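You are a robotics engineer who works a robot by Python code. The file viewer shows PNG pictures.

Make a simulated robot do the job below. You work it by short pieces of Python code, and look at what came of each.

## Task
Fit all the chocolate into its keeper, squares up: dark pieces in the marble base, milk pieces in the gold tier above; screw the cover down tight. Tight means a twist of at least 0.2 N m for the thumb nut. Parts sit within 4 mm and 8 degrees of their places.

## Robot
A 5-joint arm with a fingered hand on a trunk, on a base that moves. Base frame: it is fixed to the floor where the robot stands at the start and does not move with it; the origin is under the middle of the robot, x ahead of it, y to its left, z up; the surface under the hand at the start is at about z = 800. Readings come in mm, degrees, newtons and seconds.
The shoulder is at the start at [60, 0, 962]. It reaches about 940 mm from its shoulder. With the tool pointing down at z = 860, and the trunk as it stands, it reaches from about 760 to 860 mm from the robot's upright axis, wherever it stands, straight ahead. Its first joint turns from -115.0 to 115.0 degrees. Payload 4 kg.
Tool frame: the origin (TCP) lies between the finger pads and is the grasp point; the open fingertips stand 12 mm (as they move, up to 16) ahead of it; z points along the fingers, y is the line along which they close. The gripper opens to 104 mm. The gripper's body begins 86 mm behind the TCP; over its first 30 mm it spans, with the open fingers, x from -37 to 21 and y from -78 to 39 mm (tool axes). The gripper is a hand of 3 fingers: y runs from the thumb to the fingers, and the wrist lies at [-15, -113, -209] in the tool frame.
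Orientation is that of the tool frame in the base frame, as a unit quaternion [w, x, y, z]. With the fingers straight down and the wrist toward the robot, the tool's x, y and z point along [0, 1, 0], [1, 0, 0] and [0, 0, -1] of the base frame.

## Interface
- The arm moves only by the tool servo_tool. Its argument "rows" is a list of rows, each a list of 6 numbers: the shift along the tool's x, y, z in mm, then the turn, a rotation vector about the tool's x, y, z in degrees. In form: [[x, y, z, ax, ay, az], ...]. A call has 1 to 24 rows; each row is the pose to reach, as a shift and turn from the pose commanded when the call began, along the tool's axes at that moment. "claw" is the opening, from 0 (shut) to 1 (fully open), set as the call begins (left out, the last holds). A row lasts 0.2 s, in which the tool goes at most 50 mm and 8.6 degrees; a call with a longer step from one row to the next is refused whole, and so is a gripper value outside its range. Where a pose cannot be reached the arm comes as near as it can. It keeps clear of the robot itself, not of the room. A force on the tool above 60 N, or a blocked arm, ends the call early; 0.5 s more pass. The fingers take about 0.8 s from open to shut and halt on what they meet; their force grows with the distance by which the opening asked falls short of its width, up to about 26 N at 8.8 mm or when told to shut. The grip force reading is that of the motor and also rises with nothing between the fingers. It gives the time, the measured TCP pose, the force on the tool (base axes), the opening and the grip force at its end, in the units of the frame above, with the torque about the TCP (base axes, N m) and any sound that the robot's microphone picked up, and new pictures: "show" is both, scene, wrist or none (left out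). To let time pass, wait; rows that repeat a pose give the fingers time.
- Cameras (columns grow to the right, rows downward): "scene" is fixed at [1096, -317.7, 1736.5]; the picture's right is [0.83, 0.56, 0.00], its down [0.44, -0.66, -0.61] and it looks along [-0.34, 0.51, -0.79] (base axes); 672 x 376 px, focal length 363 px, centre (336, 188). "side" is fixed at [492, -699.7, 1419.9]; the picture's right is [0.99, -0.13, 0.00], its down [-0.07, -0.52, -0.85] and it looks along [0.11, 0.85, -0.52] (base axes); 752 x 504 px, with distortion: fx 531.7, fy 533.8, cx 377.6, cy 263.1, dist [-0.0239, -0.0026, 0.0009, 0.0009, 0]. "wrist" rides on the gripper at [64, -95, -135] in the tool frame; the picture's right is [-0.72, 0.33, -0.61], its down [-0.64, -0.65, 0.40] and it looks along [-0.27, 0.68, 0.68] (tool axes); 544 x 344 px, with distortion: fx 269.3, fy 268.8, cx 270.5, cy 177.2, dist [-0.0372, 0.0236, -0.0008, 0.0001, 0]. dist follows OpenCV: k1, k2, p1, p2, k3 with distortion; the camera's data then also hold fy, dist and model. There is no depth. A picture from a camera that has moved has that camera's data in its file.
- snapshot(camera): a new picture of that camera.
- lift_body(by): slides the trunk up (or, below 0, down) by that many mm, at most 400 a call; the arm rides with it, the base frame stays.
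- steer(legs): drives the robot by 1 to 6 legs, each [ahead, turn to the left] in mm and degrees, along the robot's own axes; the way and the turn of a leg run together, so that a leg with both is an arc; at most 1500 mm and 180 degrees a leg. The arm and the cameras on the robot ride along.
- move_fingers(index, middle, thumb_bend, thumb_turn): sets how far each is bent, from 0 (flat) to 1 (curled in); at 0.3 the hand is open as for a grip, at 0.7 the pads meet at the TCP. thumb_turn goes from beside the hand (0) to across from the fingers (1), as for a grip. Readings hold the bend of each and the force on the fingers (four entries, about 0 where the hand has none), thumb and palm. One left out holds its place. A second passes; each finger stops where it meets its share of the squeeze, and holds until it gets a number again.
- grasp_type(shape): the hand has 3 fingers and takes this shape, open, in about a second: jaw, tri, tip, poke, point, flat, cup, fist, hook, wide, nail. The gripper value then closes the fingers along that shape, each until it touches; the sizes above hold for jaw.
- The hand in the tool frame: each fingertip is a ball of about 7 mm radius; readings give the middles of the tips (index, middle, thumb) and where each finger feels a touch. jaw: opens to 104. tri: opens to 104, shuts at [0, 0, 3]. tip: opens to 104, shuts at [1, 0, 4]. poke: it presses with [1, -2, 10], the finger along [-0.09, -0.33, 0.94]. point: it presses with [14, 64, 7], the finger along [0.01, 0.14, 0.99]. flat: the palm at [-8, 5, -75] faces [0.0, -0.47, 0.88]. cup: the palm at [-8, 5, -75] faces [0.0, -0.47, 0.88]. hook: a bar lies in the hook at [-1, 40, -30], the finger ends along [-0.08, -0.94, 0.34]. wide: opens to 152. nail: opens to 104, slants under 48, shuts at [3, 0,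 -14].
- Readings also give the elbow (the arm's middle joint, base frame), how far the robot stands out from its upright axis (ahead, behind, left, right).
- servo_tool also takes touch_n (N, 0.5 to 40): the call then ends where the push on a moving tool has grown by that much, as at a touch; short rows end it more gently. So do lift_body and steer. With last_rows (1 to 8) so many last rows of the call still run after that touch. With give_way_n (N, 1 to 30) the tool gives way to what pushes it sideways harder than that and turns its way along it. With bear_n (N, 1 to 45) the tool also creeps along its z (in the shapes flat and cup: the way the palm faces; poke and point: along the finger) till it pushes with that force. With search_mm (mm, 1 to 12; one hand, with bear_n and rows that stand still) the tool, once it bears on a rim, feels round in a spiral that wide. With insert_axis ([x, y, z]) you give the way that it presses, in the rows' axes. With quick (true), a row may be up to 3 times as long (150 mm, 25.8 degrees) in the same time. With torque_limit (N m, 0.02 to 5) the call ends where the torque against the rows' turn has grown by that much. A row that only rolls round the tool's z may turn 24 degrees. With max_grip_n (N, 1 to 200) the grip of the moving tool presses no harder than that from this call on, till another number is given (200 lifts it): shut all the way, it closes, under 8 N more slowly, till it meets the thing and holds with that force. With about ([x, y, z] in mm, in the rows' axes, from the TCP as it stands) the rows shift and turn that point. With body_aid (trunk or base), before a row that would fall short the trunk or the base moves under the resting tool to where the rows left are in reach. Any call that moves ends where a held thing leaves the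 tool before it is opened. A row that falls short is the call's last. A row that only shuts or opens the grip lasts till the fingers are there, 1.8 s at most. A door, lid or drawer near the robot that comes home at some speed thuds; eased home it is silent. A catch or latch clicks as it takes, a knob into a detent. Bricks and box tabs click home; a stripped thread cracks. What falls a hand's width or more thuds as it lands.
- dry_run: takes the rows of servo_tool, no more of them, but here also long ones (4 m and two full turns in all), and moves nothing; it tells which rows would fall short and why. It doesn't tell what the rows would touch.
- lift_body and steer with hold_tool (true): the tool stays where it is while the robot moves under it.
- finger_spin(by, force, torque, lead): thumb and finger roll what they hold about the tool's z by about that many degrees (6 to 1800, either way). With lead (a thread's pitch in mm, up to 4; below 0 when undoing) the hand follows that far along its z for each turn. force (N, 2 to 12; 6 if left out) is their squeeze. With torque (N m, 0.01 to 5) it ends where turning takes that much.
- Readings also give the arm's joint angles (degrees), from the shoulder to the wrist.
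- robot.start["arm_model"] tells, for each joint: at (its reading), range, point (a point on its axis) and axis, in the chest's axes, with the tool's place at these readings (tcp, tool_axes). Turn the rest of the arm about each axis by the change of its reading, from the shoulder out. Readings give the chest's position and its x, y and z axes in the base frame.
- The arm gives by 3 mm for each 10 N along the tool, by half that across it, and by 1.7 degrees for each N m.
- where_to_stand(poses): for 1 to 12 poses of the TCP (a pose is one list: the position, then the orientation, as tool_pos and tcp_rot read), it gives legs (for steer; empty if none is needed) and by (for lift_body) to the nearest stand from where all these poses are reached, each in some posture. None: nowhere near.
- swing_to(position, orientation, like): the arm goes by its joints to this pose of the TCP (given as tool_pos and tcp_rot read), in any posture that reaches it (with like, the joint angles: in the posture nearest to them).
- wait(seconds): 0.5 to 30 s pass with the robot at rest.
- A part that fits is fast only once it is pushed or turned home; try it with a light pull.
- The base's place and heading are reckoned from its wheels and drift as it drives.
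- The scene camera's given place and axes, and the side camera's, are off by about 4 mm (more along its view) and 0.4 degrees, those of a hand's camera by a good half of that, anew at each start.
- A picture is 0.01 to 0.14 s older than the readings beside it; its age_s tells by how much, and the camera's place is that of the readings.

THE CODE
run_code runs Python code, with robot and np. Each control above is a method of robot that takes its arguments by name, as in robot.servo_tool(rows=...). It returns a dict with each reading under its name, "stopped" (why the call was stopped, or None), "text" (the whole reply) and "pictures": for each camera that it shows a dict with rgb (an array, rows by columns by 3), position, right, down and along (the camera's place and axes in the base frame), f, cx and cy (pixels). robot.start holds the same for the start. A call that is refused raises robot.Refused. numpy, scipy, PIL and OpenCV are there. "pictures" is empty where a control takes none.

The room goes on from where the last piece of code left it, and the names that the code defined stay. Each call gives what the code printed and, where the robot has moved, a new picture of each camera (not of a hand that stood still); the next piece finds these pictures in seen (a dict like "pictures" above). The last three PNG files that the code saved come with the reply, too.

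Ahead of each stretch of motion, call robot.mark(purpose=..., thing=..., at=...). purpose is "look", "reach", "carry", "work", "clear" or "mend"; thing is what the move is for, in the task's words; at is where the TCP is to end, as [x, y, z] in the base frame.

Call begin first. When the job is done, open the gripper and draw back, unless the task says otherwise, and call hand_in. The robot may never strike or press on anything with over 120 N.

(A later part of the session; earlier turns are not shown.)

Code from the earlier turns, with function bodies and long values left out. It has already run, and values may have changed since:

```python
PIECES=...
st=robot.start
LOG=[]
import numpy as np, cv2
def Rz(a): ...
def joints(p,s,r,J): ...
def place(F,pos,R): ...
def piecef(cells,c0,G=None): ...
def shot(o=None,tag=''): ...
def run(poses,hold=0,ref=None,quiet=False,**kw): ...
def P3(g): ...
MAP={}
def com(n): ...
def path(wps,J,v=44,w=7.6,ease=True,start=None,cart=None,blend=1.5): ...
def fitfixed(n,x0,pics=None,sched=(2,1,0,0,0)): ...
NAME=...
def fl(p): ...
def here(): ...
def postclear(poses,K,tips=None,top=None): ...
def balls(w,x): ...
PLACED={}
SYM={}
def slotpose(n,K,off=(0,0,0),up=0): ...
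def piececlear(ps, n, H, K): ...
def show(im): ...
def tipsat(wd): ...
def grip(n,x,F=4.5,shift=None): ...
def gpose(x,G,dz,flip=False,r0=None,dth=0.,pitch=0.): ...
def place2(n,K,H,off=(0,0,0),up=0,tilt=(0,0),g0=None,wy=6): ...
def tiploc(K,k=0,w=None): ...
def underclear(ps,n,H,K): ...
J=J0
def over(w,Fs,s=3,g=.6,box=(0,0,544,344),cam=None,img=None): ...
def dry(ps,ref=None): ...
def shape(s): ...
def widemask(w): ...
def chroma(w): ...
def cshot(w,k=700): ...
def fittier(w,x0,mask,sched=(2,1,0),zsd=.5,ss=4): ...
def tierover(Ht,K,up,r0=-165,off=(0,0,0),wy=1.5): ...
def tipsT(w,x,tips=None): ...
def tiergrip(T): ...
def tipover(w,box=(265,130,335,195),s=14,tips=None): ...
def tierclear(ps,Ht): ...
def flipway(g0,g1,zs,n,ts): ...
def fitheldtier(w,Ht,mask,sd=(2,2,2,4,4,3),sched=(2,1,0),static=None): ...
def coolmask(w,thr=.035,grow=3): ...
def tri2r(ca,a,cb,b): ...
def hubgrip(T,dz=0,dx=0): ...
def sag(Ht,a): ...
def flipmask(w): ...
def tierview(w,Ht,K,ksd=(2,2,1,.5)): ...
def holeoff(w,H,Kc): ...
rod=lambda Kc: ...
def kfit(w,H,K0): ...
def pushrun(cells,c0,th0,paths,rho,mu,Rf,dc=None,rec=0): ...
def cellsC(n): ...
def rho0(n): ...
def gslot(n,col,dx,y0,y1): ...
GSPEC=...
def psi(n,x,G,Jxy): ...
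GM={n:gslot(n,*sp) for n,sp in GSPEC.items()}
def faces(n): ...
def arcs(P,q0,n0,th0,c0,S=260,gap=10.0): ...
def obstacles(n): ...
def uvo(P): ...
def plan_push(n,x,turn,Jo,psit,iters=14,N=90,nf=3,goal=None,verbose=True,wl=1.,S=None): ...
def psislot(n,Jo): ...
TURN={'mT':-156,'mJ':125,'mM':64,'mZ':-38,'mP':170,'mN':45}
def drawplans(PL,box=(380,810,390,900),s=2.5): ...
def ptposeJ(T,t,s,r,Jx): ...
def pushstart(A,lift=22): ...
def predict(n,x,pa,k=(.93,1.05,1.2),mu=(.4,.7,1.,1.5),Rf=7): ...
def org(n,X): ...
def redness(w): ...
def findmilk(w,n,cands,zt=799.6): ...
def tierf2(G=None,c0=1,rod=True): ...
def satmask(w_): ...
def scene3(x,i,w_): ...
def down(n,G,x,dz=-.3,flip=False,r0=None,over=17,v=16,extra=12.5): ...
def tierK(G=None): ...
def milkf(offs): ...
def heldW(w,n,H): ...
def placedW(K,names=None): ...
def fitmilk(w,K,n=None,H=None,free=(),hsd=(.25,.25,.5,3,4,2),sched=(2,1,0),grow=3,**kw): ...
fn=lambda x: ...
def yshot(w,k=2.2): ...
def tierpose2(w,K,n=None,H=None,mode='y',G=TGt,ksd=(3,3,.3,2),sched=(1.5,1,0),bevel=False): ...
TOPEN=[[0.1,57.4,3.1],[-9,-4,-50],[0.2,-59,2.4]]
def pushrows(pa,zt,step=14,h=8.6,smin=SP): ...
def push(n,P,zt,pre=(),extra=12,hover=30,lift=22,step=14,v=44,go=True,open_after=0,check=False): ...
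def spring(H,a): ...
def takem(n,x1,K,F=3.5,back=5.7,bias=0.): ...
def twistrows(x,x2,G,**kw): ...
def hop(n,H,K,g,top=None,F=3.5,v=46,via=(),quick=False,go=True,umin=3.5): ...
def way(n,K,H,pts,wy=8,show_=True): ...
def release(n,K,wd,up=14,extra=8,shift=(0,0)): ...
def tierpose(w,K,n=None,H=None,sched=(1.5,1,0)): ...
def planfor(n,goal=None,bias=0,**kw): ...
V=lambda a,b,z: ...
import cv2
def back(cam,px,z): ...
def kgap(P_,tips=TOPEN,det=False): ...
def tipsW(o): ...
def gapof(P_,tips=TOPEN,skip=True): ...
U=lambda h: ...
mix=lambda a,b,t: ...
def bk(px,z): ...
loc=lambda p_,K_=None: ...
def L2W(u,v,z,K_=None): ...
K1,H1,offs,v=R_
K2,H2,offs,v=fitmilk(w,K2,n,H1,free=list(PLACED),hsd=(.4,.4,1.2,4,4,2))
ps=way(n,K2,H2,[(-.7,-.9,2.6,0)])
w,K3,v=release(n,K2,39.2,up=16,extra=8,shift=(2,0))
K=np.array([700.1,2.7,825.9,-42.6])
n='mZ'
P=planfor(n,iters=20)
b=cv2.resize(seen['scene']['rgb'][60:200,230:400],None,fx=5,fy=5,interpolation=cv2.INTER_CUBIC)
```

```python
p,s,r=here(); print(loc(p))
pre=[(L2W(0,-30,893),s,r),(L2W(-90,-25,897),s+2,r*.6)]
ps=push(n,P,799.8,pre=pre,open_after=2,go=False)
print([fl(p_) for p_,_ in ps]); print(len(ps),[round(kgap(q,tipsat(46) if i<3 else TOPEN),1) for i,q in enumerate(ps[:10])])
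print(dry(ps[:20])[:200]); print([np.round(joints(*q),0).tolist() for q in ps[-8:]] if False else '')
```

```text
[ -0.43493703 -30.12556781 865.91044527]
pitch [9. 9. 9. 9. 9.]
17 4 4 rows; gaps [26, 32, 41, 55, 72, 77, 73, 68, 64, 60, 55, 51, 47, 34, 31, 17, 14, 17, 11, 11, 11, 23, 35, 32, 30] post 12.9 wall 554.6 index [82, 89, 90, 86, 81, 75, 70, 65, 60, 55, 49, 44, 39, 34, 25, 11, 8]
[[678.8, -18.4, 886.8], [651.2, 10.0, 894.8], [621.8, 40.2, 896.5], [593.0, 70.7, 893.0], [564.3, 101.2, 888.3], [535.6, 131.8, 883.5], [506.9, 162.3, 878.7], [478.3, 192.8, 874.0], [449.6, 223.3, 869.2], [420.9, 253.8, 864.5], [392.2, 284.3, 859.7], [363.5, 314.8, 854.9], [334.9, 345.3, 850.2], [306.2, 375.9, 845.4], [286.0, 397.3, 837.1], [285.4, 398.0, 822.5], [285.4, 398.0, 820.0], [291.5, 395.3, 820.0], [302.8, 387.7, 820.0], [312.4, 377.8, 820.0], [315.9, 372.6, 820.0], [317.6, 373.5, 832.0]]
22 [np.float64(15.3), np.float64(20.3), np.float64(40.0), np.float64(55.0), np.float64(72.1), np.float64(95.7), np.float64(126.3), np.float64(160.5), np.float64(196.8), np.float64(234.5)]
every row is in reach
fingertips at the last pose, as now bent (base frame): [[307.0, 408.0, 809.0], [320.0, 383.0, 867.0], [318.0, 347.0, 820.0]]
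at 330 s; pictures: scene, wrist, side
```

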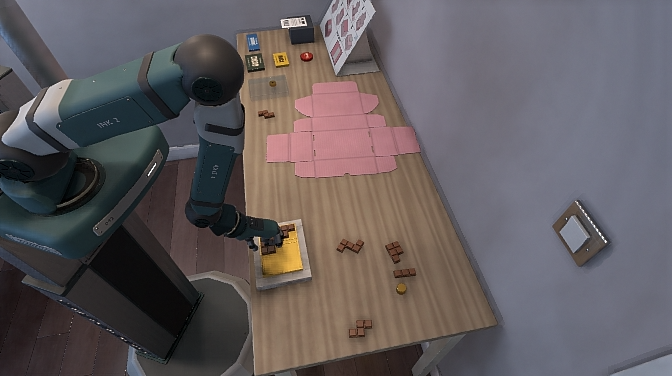

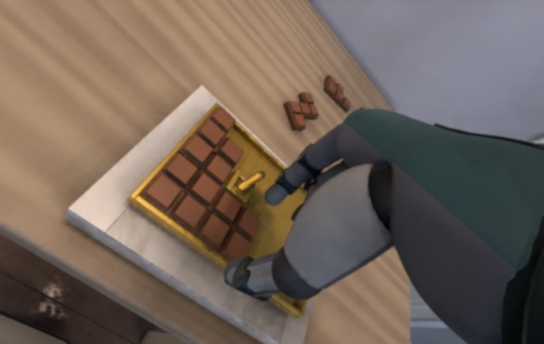

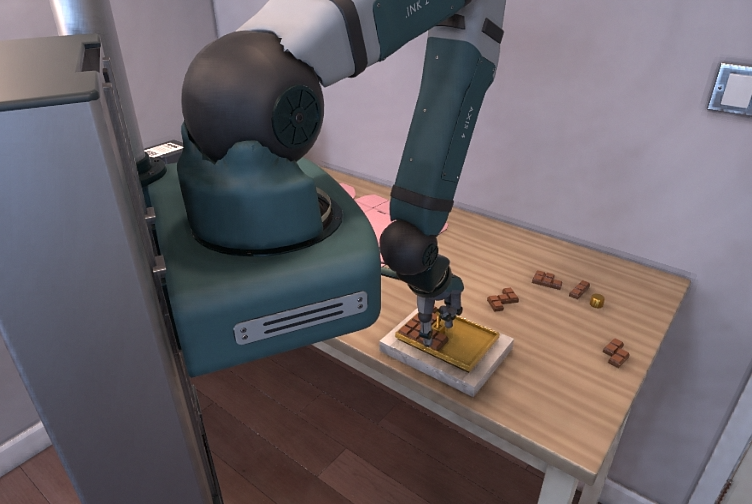

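```python
w,x1,v=push(n,P,799.8,pre=pre,open_after=0)
Fs=piecef(PIECES[n]['cells'],1)
print('lean',gpose(x1,GM[n],0)[2],gpose(slotpose(n,K),GM[n],0)[2],uvo(x1[:2]))
show(over(w,[(place(Fs,x1[:3],Rz(x1[3])),(0,255,0))],2))
```

```text
pitch [9. 9. 9. 9. 9.]
17 4 4 rows; gaps [26, 32, 41, 55, 72, 77, 73, 68, 64, 60, 55, 51, 47, 34, 31, 17, 14, 17, 11, 11, 11, 23, 35, 32, 30] post 12.9 wall 554.6 index [82, 89, 90, 86, 81, 75, 70, 65, 60, 55, 49, 44, 39, 34, 25, 11, 8]
t=333.6 at [285.6 397.7 835.8] rd-cmd [array([ 0.1, -0.8, -1.9]), array([-1.1,  1.7, -1.6])] [-0.02  0.02  0.14] F [0.2, 0.6, 0.0] w 97.3 grip 0.1
silhouette 0.72 [245.2 417.  799.8  53.6]
mZ fit [244.47 415.12 800.8   52.77] sd [0.02 0.09 0.14 0.08] rms 2.3
piece off the plan by [0.1 0.4 0. ] -0.8
t=335.5 at [317.5 374.7 831.4] rd-cmd [array([-0.3,  0.3, -1.1]), array([-0.3,  2.7, -1.2])] [0.04 0.02 0.01] F [0.5, 0.0, 0.0] w 97.4 grip 0.1
t=336.7 at [305.6 411.2 842.2] rd-cmd [array([ 0.2, -1.3,  1.2]), array([-0.1,  1.7,  0.7])] [-0.14  0.08 -0.15] F [0.8, -0.3, 0.5] w 42.3 grip 0.0
silhouette 0.73 [249.9 419.2 799.8  19.8]
mZ fit [249.5  418.01 800.14  19.98] sd [0.02 0.1  0.14 0.06] rms 1.8
centre [271.6 415.1  20. ] predicted [[281.1, 416.3, 11.7], [283.7, 415.7, 14.8], [284.2, 414.7, 17.4]] twist left -4.8
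lean -5.427247070225432 -2.6308739394107206 [-117.40910547  484.63378951]
at 337 s; pictures: scene, wrist, side, p1155.png
```

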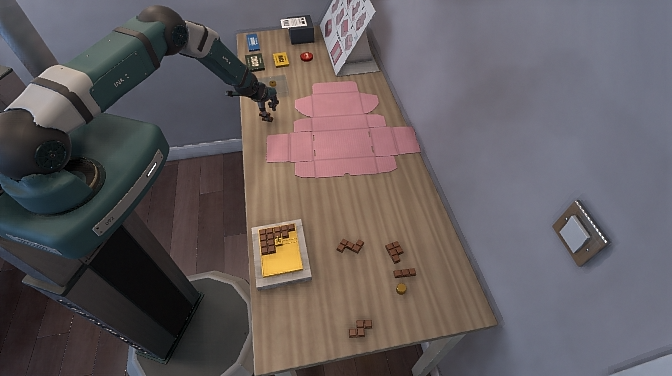

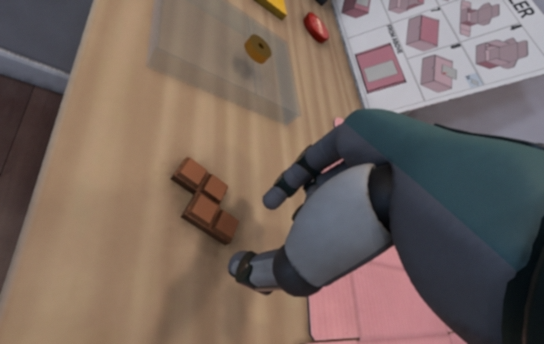

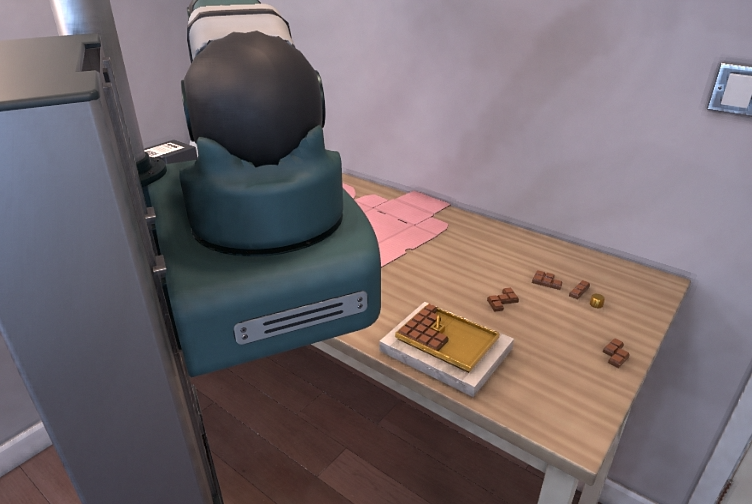

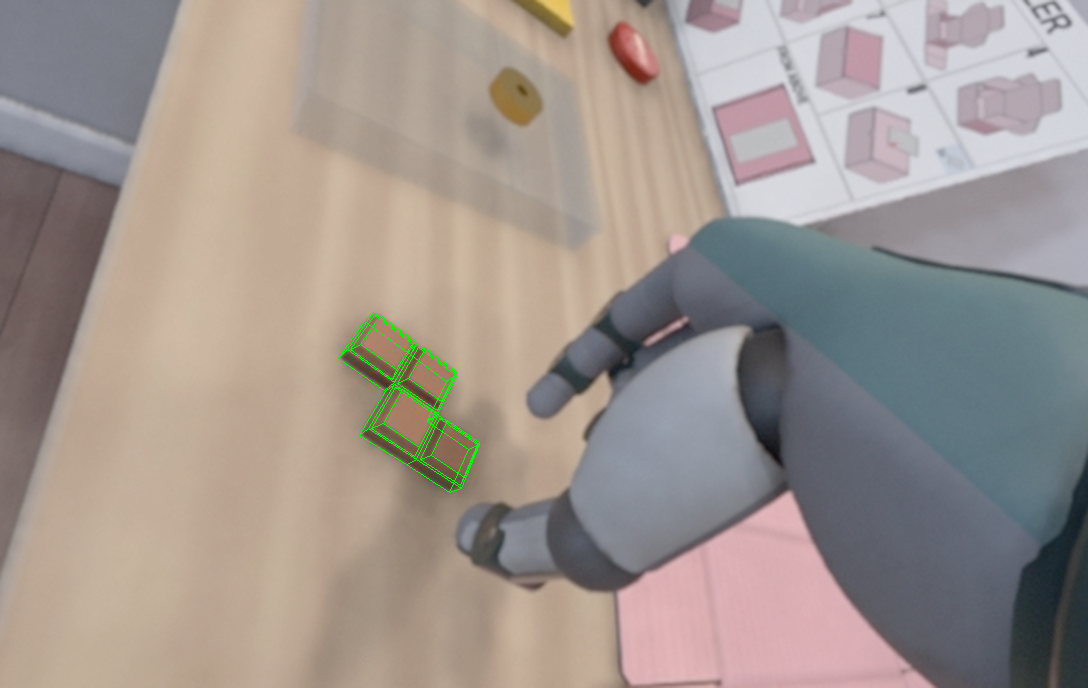

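```python
def takelow(n,x1,F=4.5,dz=-.3,G=None):
    G=G or GM[n]; robot.mark(purpose='reach',thing=NAME[n],at=fl(gpose(x1,G,0)[0][0]))
    w,x2,v=down(n,G,x1,dz=dz); T=tipsW(st); print('tips z',T[[2,0],2].round(1),st['force'])
    b=balls(w,x2); d=np.r_[np.mean(G,0)-(b[0][:2]+b[1][:2])/2,0]; print('shift',d.round(1)); assert abs(d).max()<3
    w,x3,v,H=grip(n,x2,F=F,shift=Rz(x2[3])@(d*[.7,.7,0]) if abs(d).max()>1.4 else None); print('tips z',tipsW(st)[[2,0],2].round(1),st['force'])
    return w,x3,v,H
x1[2]=799.9
w,x3,v,H=takelow(n,x1)
show(over(w,[(place(Fs,x3[:3],Rz(x3[3])),(0,255,0))],5,box=(170,130,340,300)))
```

```text
t=338.1 at [293.6 413.  812.4] rd-cmd [array([ 0.1, -1.9,  1.7]), array([-0.5,  2.8,  2. ])] [0.03 0.01 0.02] F [0.2, -0.4, 0.4] w 31.4 grip 0.1
['touch: [[2.9, 24.7, 11.9], -, -]']
mZ fit [249.32 417.81 799.82  19.89] sd [0.02 0.1  0.12 0.07] rms 1.5
tilt -5.4 balls on piece [array([ 39.9, -42.9,   9.1]), array([41.4,  3. ,  9. ])] want ((40.0, -36.4), (40.0, -4.4))
tips z [809.8 809.7] [0.2, -0.4, 0.4]
shift [-0.6 -0.4  0. ]
t=338.8 at [293.5 413.1 812.8] rd-cmd [array([-0.1, -2. ,  1.3]), array([-0.6,  2.6,  1.6])] [0.03 0.01 0.01] F [-0.4, 0.5, 1.5] w 15.9 grip 0.3
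['mean force: [-0.37, 0.36, 1.22]', 'touch: [[3.2, 17.2, 11.6], -, [0.7, -9.0, 4.9]]']
t=339.5 at [293.5 413.  813. ] rd-cmd [array([ 0.2, -2.5,  0.6]), array([-0.4,  2.2,  0.9])] [ 0. -0.  0.] F [-0.2, -0.1, 1.8] w 15.1 grip 4.6
['mean force: [-0.32, 0.36, 2.27]', 'touch: [[1.6, 10.0, 5.4], -, [-0.3, -10.1, 5.4]]']
mZ fit [249.44 417.2  800.48  21.15] sd [0.03 0.09 0.1  0.08] rms 1.9
balls on piece [array([ 39.2, -35.3,   9.3]), array([40.3, -5.7,  8.2])] [6.0, 0.0, 0.1, 0.0, 5.0, 0.0]
tips z [810.2 809. ] [-0.2, -0.1, 1.8]
at 339 s; pictures: scene, wrist, side, p1156.png
```

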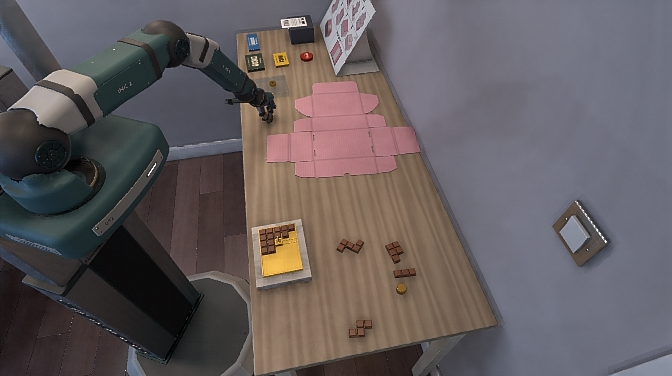

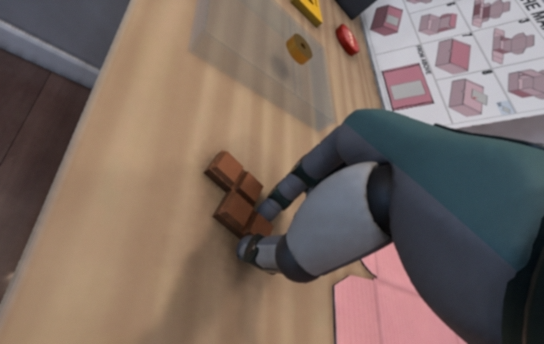

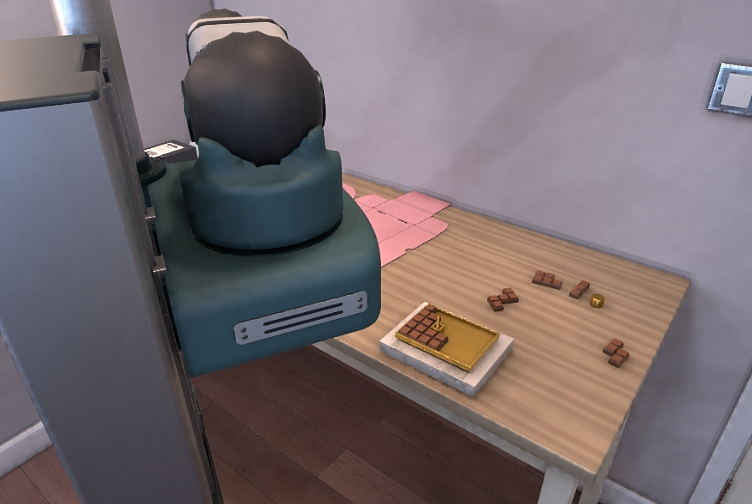

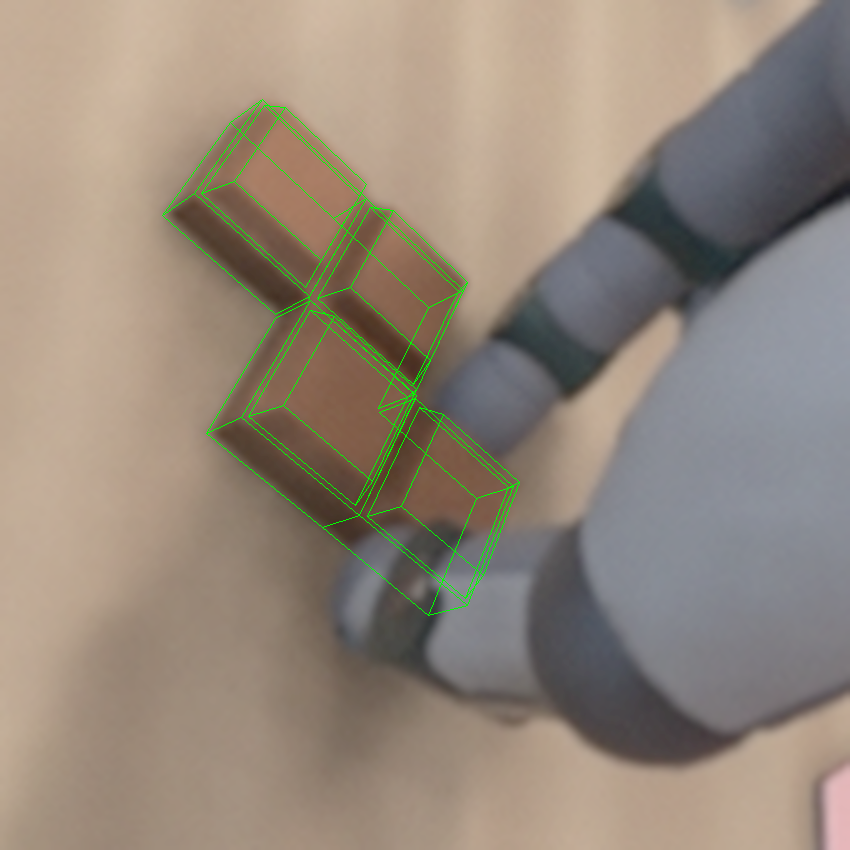

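```python
import re
for o_ in LOG[-38:]:
    m=re.search(r'touch: (\[.*\])',o_['text'])
    if m and o_['finger_force']>2 and o_['finger_force']<8: print('%.1f'%o_['time_s'],'z %.0f'%o_['tool_pos'][2],'w',o_['width'],o_['finger_force'],'tips',o_['fingertips'][0],o_['fingertips'][2],m.group(1),o_['force'][2])
```

```text
278.7 z 812 w 57.8 3.8 tips [-0.3, 36.4, 4.0] [0.0, -35.4, 3.4] [[0.3, 31.5, 5.0], -, [0.2, -30.0, 4.4]] 2.5
281.2 z 862 w 57.5 3.3 tips [-0.3, 36.4, 4.0] [0.0, -35.4, 3.4] [[-1.0, 31.8, 4.2], -, [-0.1, -28.7, 4.6]] -0.2
282.4 z 851 w 56.8 3.2 tips [-0.3, 36.4, 4.0] [0.2, -34.3, 3.3] [[-0.5, 32.3, 6.0], -, [0.0, -27.5, 4.8]] 1.7
292.7 z 812 w 11.6 3.2 tips [1.1, 14.0, 4.9] [-0.5, -16.0, 3.6] [[0.4, 8.8, 4.8], -, [0.5, -11.0, 5.1]] 2.3
293.9 z 813 w 10.3 3.5 tips [0.6, 14.0, 5.4] [-0.5, -16.0, 3.6] [[1.7, 11.6, 8.0], -, [0.0, -11.7, 5.3]] 6.0
296.4 z 862 w 11.9 3.6 tips [1.2, 13.8, 5.1] [1.1, -16.9, 3.3] [[0.3, 9.6, 6.0], -, [1.8, -10.2, 5.5]] -0.7
298.0 z 850 w 11.0 3.7 tips [1.2, 13.8, 5.1] [0.5, -15.8, 3.0] [[1.0, 9.2, 5.7], -, [-0.3, -11.3, 7.0]] 2.0
310.3 z 812 w 33.0 4.3 tips [0.8, 23.6, 4.3] [0.0, -27.1, 3.5] [[1.5, 21.2, 7.5], -, [2.8, -26.0, 9.3]] 3.0
311.2 z 813 w 33.4 4.0 tips [0.8, 23.6, 4.3] [-0.2, -26.5, 3.5] [[0.9, 21.4, 6.3], -, [1.0, -22.7, 6.6]] 3.7
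312.0 z 824 w 33.6 4.7 tips [1.3, 24.5, 4.0] [-0.2, -26.5, 3.5] [[0.8, 18.3, 5.1], -, [-0.9, -19.7, 5.3]] -0.2
324.4 z 812 w 33.4 4.7 tips [-0.6, 24.5, 4.6] [-0.8, -26.1, 3.9] [[0.7, 21.8, 6.9], -, [-0.3, -20.1, 4.5]] 3.7
326.5 z 865 w 32.3 4.8 tips [-0.6, 24.5, 4.6] [-0.8, -26.1, 3.9] [[0.6, 18.8, 4.7], -, [0.4, -21.1, 5.1]] -1.8
327.7 z 851 w 32.2 4.7 tips [0.2, 22.2, 3.5] [-0.8, -26.1, 3.9] [[0.2, 19.3, 5.4], -, [1.0, -21.6, 5.0]] 0.4
328.2 z 850 w 32.2 4.5 tips [0.2, 22.2, 3.5] [-0.8, -26.1, 3.9] [[0.2, 18.8, 3.6], -, [1.1, -20.3, 5.2]] 0.8
339.5 z 813 w 15.1 4.6 tips [0.0, 14.1, 4.4] [0.3, -15.5, 3.2] [[1.6, 10.0, 5.4], -, [-0.3, -10.1, 5.4]] 1.8
at 339 s; pictures: none, as the robot has not moved
```

```python
g,e=place2(n,K,H,off=(2.5,.3,0),up=17.5); p,s,r=here(); a=loc(p); b=loc(g[0]); print(a,b,e,g[1:],s,r)
def carry(pts,g,v=47,blend=.8,lift=(5.5,)):
    p,s,r=here(); W=[L2W(*q) for q in pts]; L=np.cumsum(np.linalg.norm(np.diff(np.array([p]+W+[g[0]]),axis=0),axis=1)); T=np.clip(L/L[-2],0,1)
    B=[P3((p+[0,0,h],s,r)) for h in lift]
    return B+path([(q,s+(g[1]-s)*t,r+(g[2]-r)*t) for q,t in zip(W,T)]+[g],J,v=v,blend=blend,start=B[-1])
ps=carry([(a[0]+25,a[1]+1,830),(-200,40,848),(-120,46,868),(b[0]+1,47,868)],g)
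print(len(ps),[fl(loc(p_)) for p_,_ in ps])
print(underclear(ps[1:],n,H,K),piececlear(ps,n,H,K),postclear(ps,K,top=20),dry(ps)[:40])
```

```text
[-577.05483866   26.80048103  812.99849706] [  2.75379855  20.49783028 862.3585457 ] [0.18 3.26 0.06] (np.float64(142.71506314785935), np.float64(-3.590071728787156)) 142.53386298217941 -8.96923992858435
16 [[-577.1, 26.8, 818.5], [-556.6, 27.6, 827.1], [-512.5, 29.2, 832.0], [-468.1, 30.7, 834.3], [-423.7, 32.2, 836.6], [-379.2, 33.8, 838.8], [-334.8, 35.3, 841.1], [-290.4, 36.9, 843.4], [-246.0, 38.4, 845.6], [-201.8, 40.3, 849.6], [-158.3, 43.1, 858.4], [-114.6, 45.6, 866.3], [-70.2, 46.4, 868.0], [-25.7, 46.6, 868.0], [3.2, 35.7, 865.6], [2.8, 20.5, 862.4]]
(3.8, 14.0) (5.2, 15.0) (6.3, 'pose', 15, 'part', 1) every row is in reach
fingertips at the
at 339 s; pictures: scene, wrist, side
```

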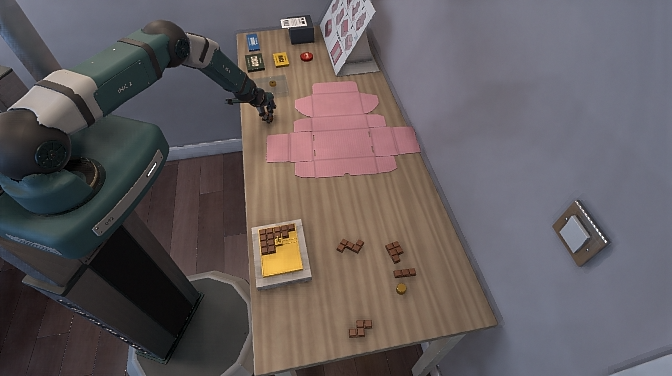

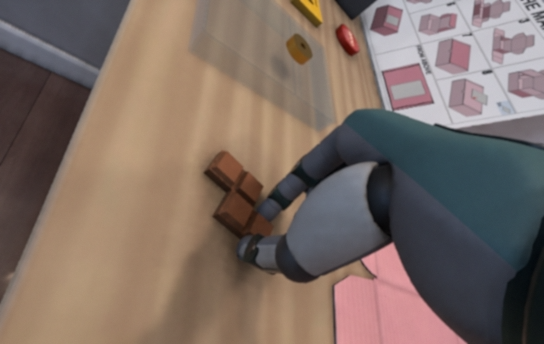

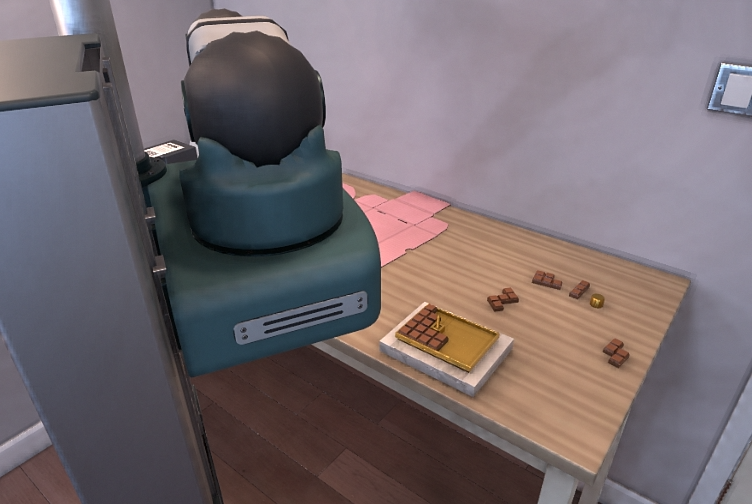

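```python
g,e=place2(n,K,H,off=(3,.5,0),up=19); b=loc(g[0])
ps=carry([(a[0]+25,a[1]+1,831),(-215,40,850),(-130,46,871),(b[0]+3,48,871)],g)
uc=underclear(ps[1:],n,H,K); pc=piececlear(ps,n,H,K); hc=postclear(ps,K,top=20); print(len(ps),uc,pc,hc); assert uc[0]>4 and pc[0]>4 and hc[0]>4
robot.mark(purpose='carry',thing=NAME[n],at=fl(g[0]-[0,0,18]))
o=run(ps,claw=0,max_grip_n=4.5); MAP.pop(n,None); w=shot(o,'over slot mZ')
```

```text
16 (5.3, 14.0) (6.7, 15.0) (7.4, 'pose', 15, 'part', 1)
t=343.2 at [716.9  15.5 863.9] rd-cmd [array([ 1.1, -0.4, -1.3]), array([ 0. , -0.2,  1.2])] [ 0.02 -0.19 -0.16] F [0.6, 0.4, -0.1] w 14.2 grip 4.3
['touch: [[0.4, 9.7, 4.7], -, [-0.2, -10.2, 4.6]]']
at 343 s; pictures: scene, wrist, side
```

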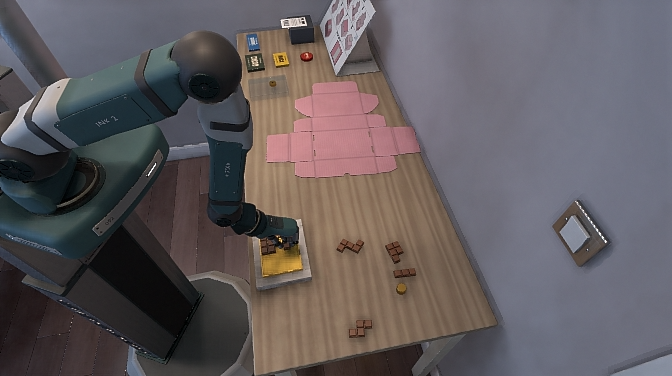

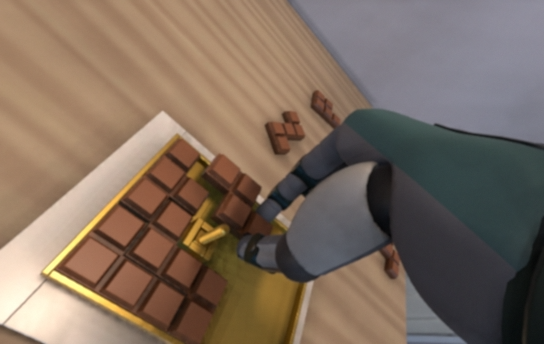

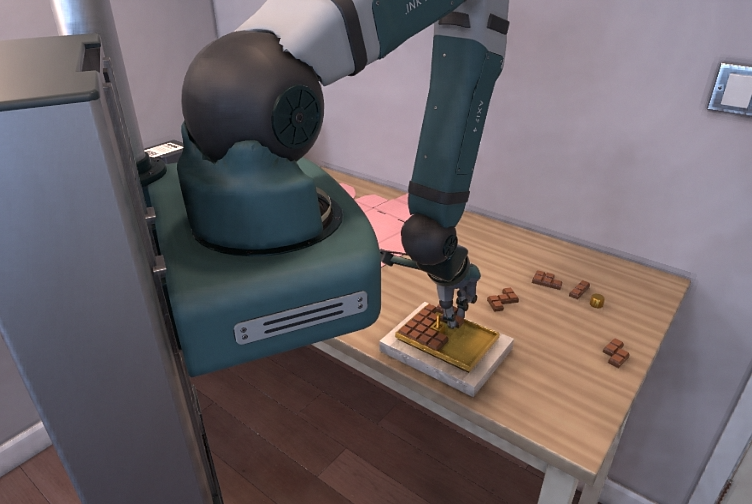

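```python
K1,vt=tierpose(w,K,n,H); K1,H1,offs,v=fitmilk(w,K1,n,H,free=list(PLACED),hsd=(.4,.4,1.2,4,4,2))
show(over(w,[(heldW(w,n,H1),(0,255,0)),(placedW(K1),(0,200,255))],6,box=(110,110,310,290)))
```

```text
tier [699.39   3.35 826.05 -42.92] moved (u,v,z) [-0.96 -0.    0.75] spread [ 0.18  0.16 -0.47  0.02]
pocket [699.39   3.35 826.05 -42.92] lean [ 0. -0.] rms 2.2
 held moved [ 0.96  0.23 -2.55  1.39 -4.79 -0.22] sd [0.06 0.15 0.16 0.16 0.17 0.12]
 off slot (du,dv,dyaw,up,tilt u,v) [ 5.14  0.85 -0.04 16.21  1.71 -1.71] balls [[39.2, -35.2, 10.9], [40.2, -5.6, 9.0]]
  mT [-0.77  0.59  0.07] sd [0.01 0.02 0.03]
  mJ [-0.76 -0.71 -0.  ] sd [0.01 0.01 0.02]
  mM [-0.94 -0.74  0.11] sd [0.01 0.02 0.04]
at 343 s; pictures: p1157.png
```

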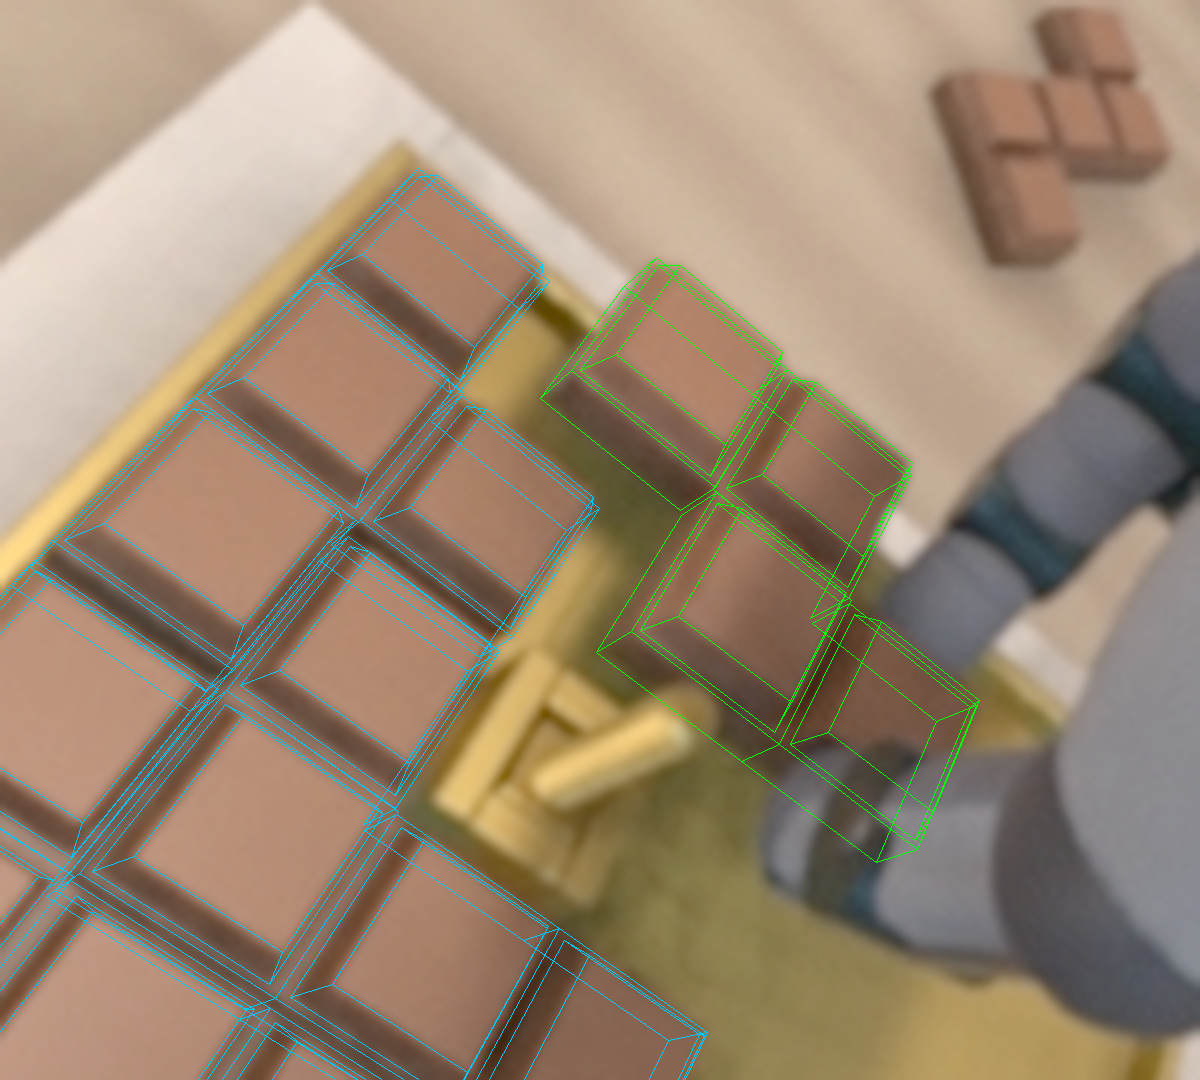

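```python
PLACED.update(offs)
ps=way(n,K1,H1,[(3.5,.2,11.3,0),(3,.1,6.8,0),(2.4,.2,2.5,0),(.4,.45,1.1,0),(-.8,.6,.7,0)])
robot.mark(purpose='carry',thing=NAME[n],at=fl(ps[-1][0]))
o=run(ps,claw=0,max_grip_n=4.5); w=shot(o,'in slot mZ')
```

```text
turn error [-0.05 -0.85 -0.01]
t=344.4 at [712.9  19.  849. ] rd-cmd [array([-0.3, -1.1,  1. ]), array([ 0.3, -1.1,  1.8])] [-0.02 -0.12  0.05] F [-0.6, 0.0, -0.6] w 14.2 grip 4.8
['touch: [[0.1, 10.6, 5.2], -, [0.9, -9.8, 5.1]]']
at 344 s; pictures: scene, wrist, side
```

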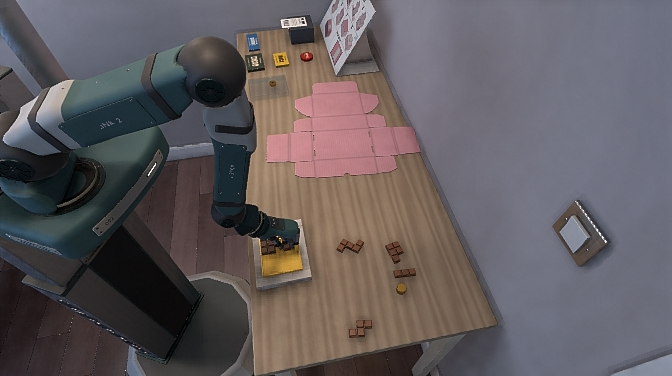

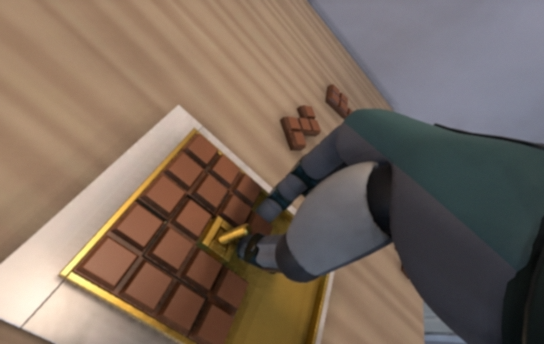

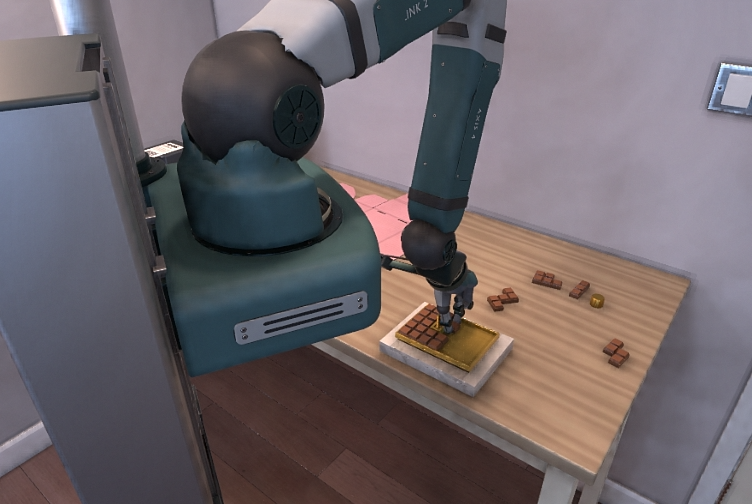

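```python
K2,vt=tierpose(w,K1,n,H1); K2,H2,offs,v=fitmilk(w,K2,n,H1,free=list(PLACED),hsd=(.4,.4,1.2,4,4,2)); print(st['force'],st['finger forces'])
show(over(w,[(heldW(w,n,H2),(0,255,0))],6,box=(110,110,310,290)))
```

```text
tier [699.98   3.49 825.82 -42.82] moved (u,v,z) [0.34 0.5  0.52] spread [ 0.32  0.18 -0.39  0.11]
pocket [699.98   3.49 825.82 -42.82] lean [-0.  0.] rms 2.1
 held moved [-0.32  0.24 -0.14  2.08  1.11  0.48] sd [0.08 0.19 0.21 0.21 0.26 0.18]
 off slot (du,dv,dyaw,up,tilt u,v) [-1.03  0.02  0.44  1.43  2.09  0.16] balls [[39.1, -35.1, 12.3], [40.4, -5.7, 9.3]]
  mT [-0.56  0.49 -0.51] sd [0.02 0.01 0.06]
  mJ [-0.7  -0.81 -0.24] sd [0.01 0.01 0.03]
  mM [-0.84 -0.88 -0.08] sd [0.01 0.02 0.04]
[-0.6, 0.0, -0.6] [4.2, 0.0, 0.0, 0.1, 4.1, 0.0]
at 344 s; pictures: p1158.png
```

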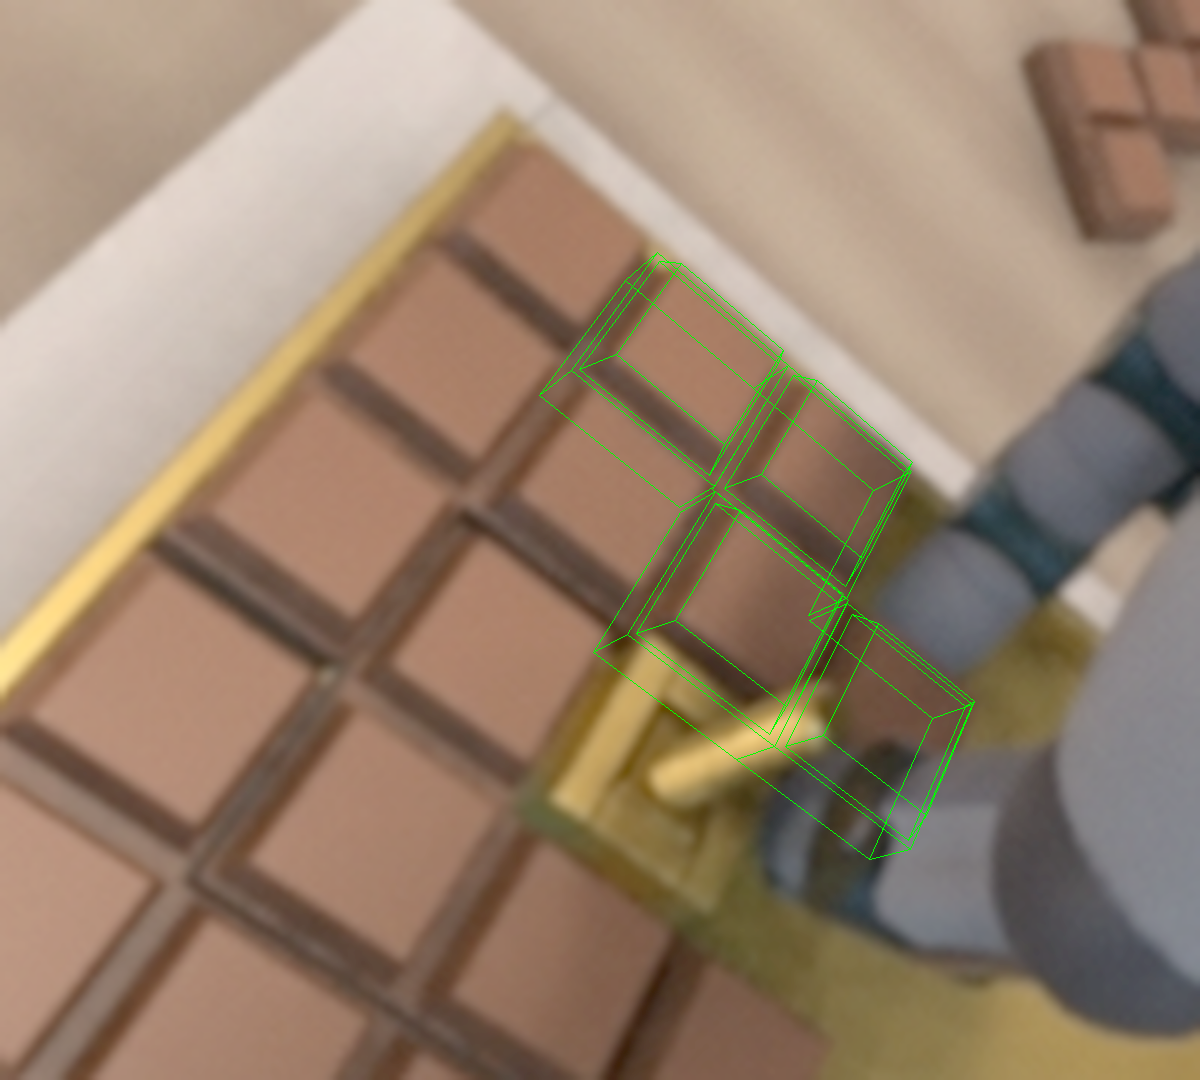

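```python
w,K3,v=release(n,K2,19.2,up=18,extra=6,shift=(3,0)); print(PLACED)
show(over(w,[(placedW(K3),(0,200,255))],5,box=(40,100,310,340)))
```

```text
t=346.2 at [714.7  16.8 867. ] rd-cmd [array([-2. , -0.2, -0.7]), array([-0.1, -0.9,  0.5])] [-0.01 -0.05  0.04] F [0.0, -1.3, 0.1] w 23.4 grip 0.1
tier [700.27   3.34 825.91 -42.83] moved (u,v,z) [0.32 0.1  0.61] spread [ 0.38  0.27 -0.59  0.06]
pocket [700.27   3.34 825.91 -42.82] lean [-0.  0.] rms 1.9
  mT [-0.5   0.34 -0.34] sd [0.02 0.01 0.05]
  mJ [-0.65 -0.91 -0.2 ] sd [0.01 0.01 0.03]
  mM [-0.81 -0.92  0.01] sd [0.01 0.02 0.04]
  mZ [-0.71 -0.09 -0.89] sd [0.03 0.03 0.1 ]
{'mT': array([-0.49513424,  0.33537498, -0.3445767 ]), 'mJ': array([-0.6452939 , -0.90864993, -0.1981696 ]), 'mM': array([-0.80848832, -0.92229693,  0.00977004]), 'mZ': array([-0.71299484, -0.08545191, -0.88608469])}
at 346 s; pictures: scene, wrist, side, p1159.png
```

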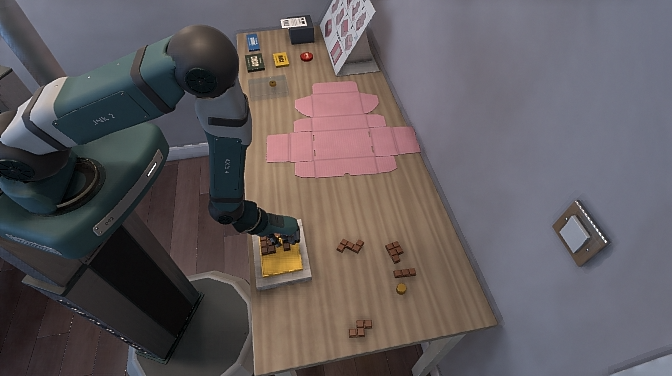

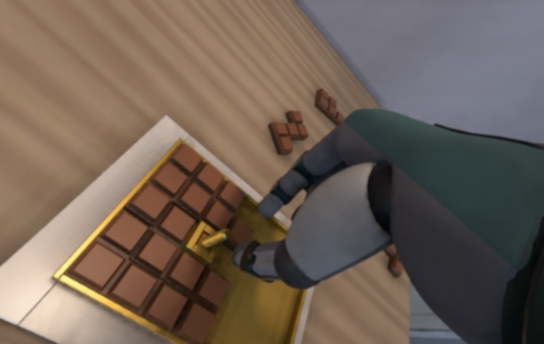

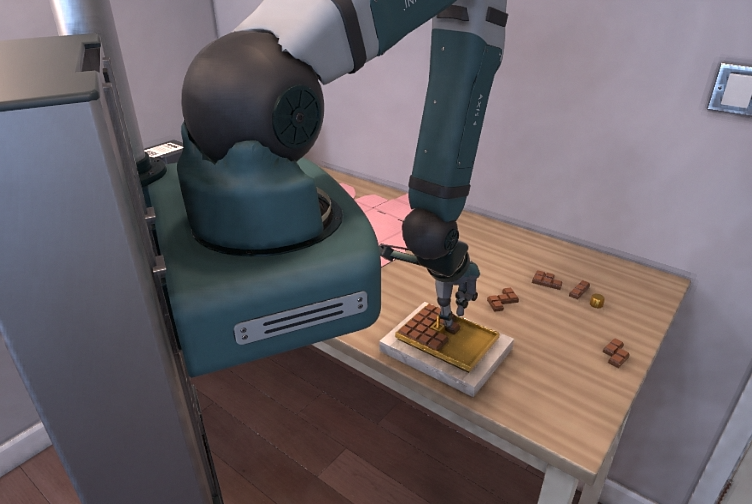

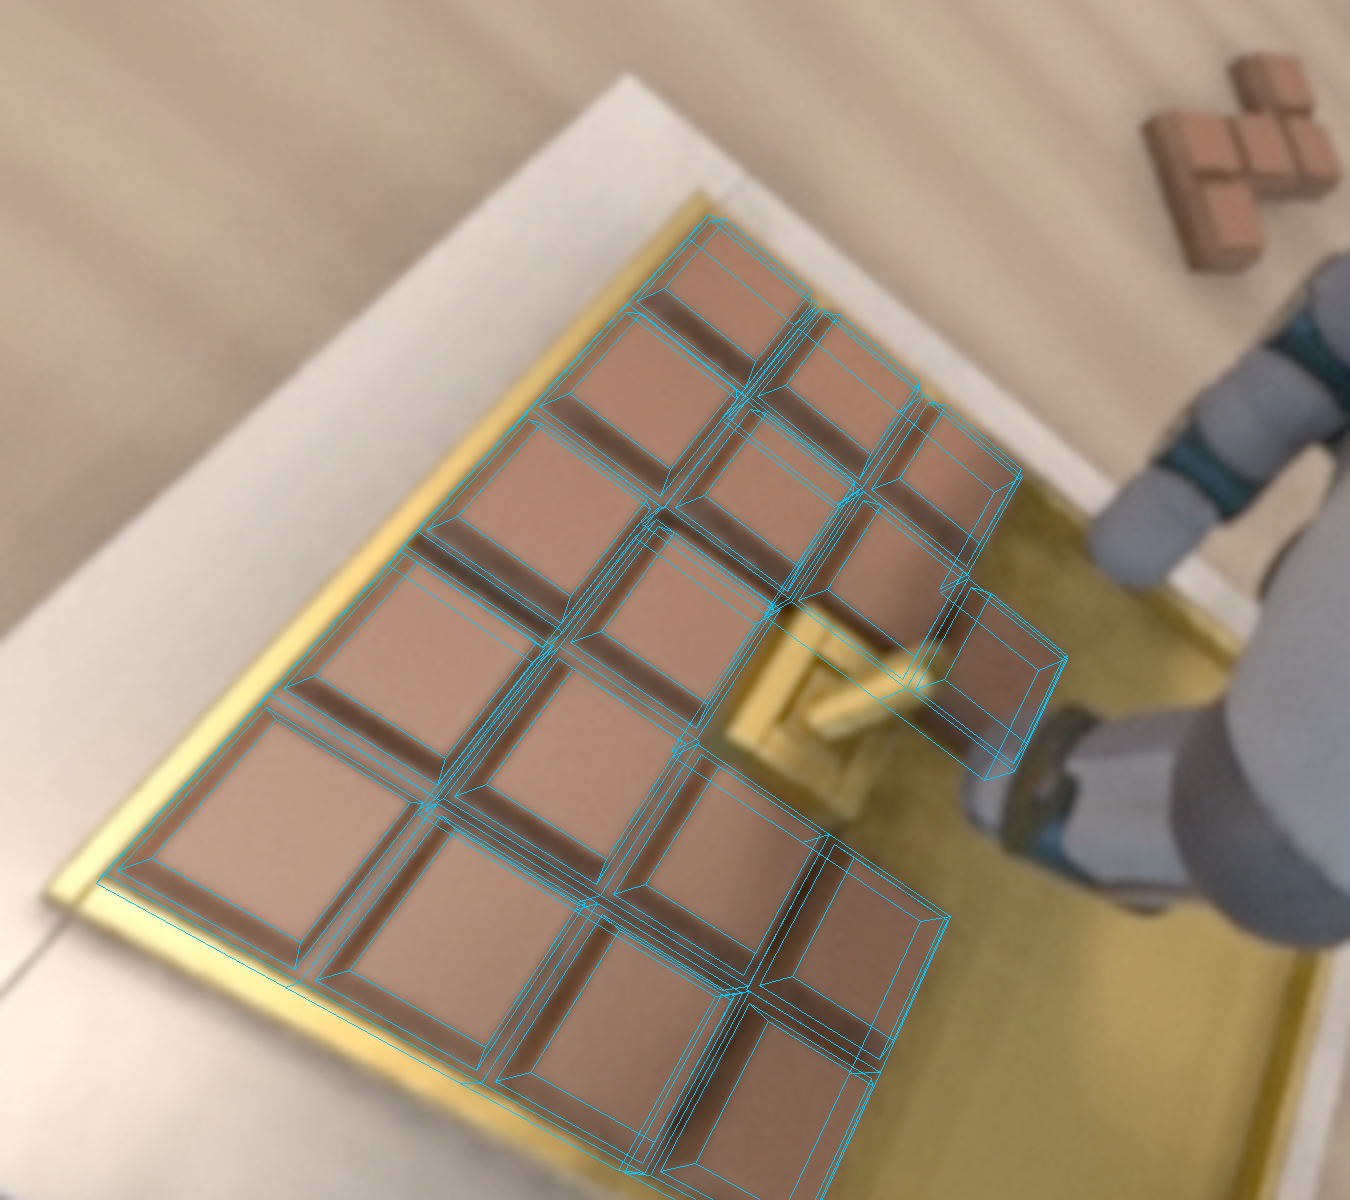

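```python
K=np.array([700.1,3.2,825.9,-42.8]); n='mN'
for m in ('mN','mP','mI','mS'):
    r_=fitfixed(m,MAP[m]); print(MAP[m].round(1))
print(GSPEC[n],GM[n],SYM.get(n),TURN[n],PIECES[n]['cells'],com(n))
P=planfor(n,iters=20)
show(drawplans({n:P},box=(380,810,390,900),s=2))
```

```text
mN scene [850.  131.9   3.8] 6.1
mN side [849.1 130.7   3.7] 5.4
[849.4 131.2   3.7]
mP scene [946.  190.5 -34.1] 5.2
mP side [945.1 189.4 -34.7] 5.1
[945.3 189.9 -34.6]
mI scene [1018.3  144.3   40.7] 4.2
mI side [1017.5  143.1   41. ] 5.6
[1018.4  140.5   41. ]
mS scene [984.4 -69.8  36. ] 5.5
mS side [983.3 -70.5  35.7] 4.8
[982.1 -71.8  35.7]
(4, 0, 0, 2) ((-36.4, -0.0), (35.6, 0.0)) 0 45 [(-1, -1), (-1, 0), (0, 0), (1, 0), (1, 1)] [0. 0. 0.]
turn 45
mN face [-30. -20.] cost 2.08 err [ 1  3  3 -2 -1  0 -5 -3 -3] clear 47 P [ -7.5 -35.8   0.9   1.6   1.4  55.6] end uv [518. 713.]
mN face [30. 20.] cost 1.91 err [-1  0  1 -2 -3 -3 -5 -7 -6] clear 46 P [ -7.5 -30.9   0.9   1.2   1.6  56.5] end uv [491. 676.]
mN face [-20.  10.] cost 1.84 err [ 1  3  5 -2  0 -1 -5 -4 -4] clear 60 P [ -5.9 -25.7   1.2   1.3   1.4  53.7] end uv [523. 674.]
at 346 s; pictures: p1160.png
```

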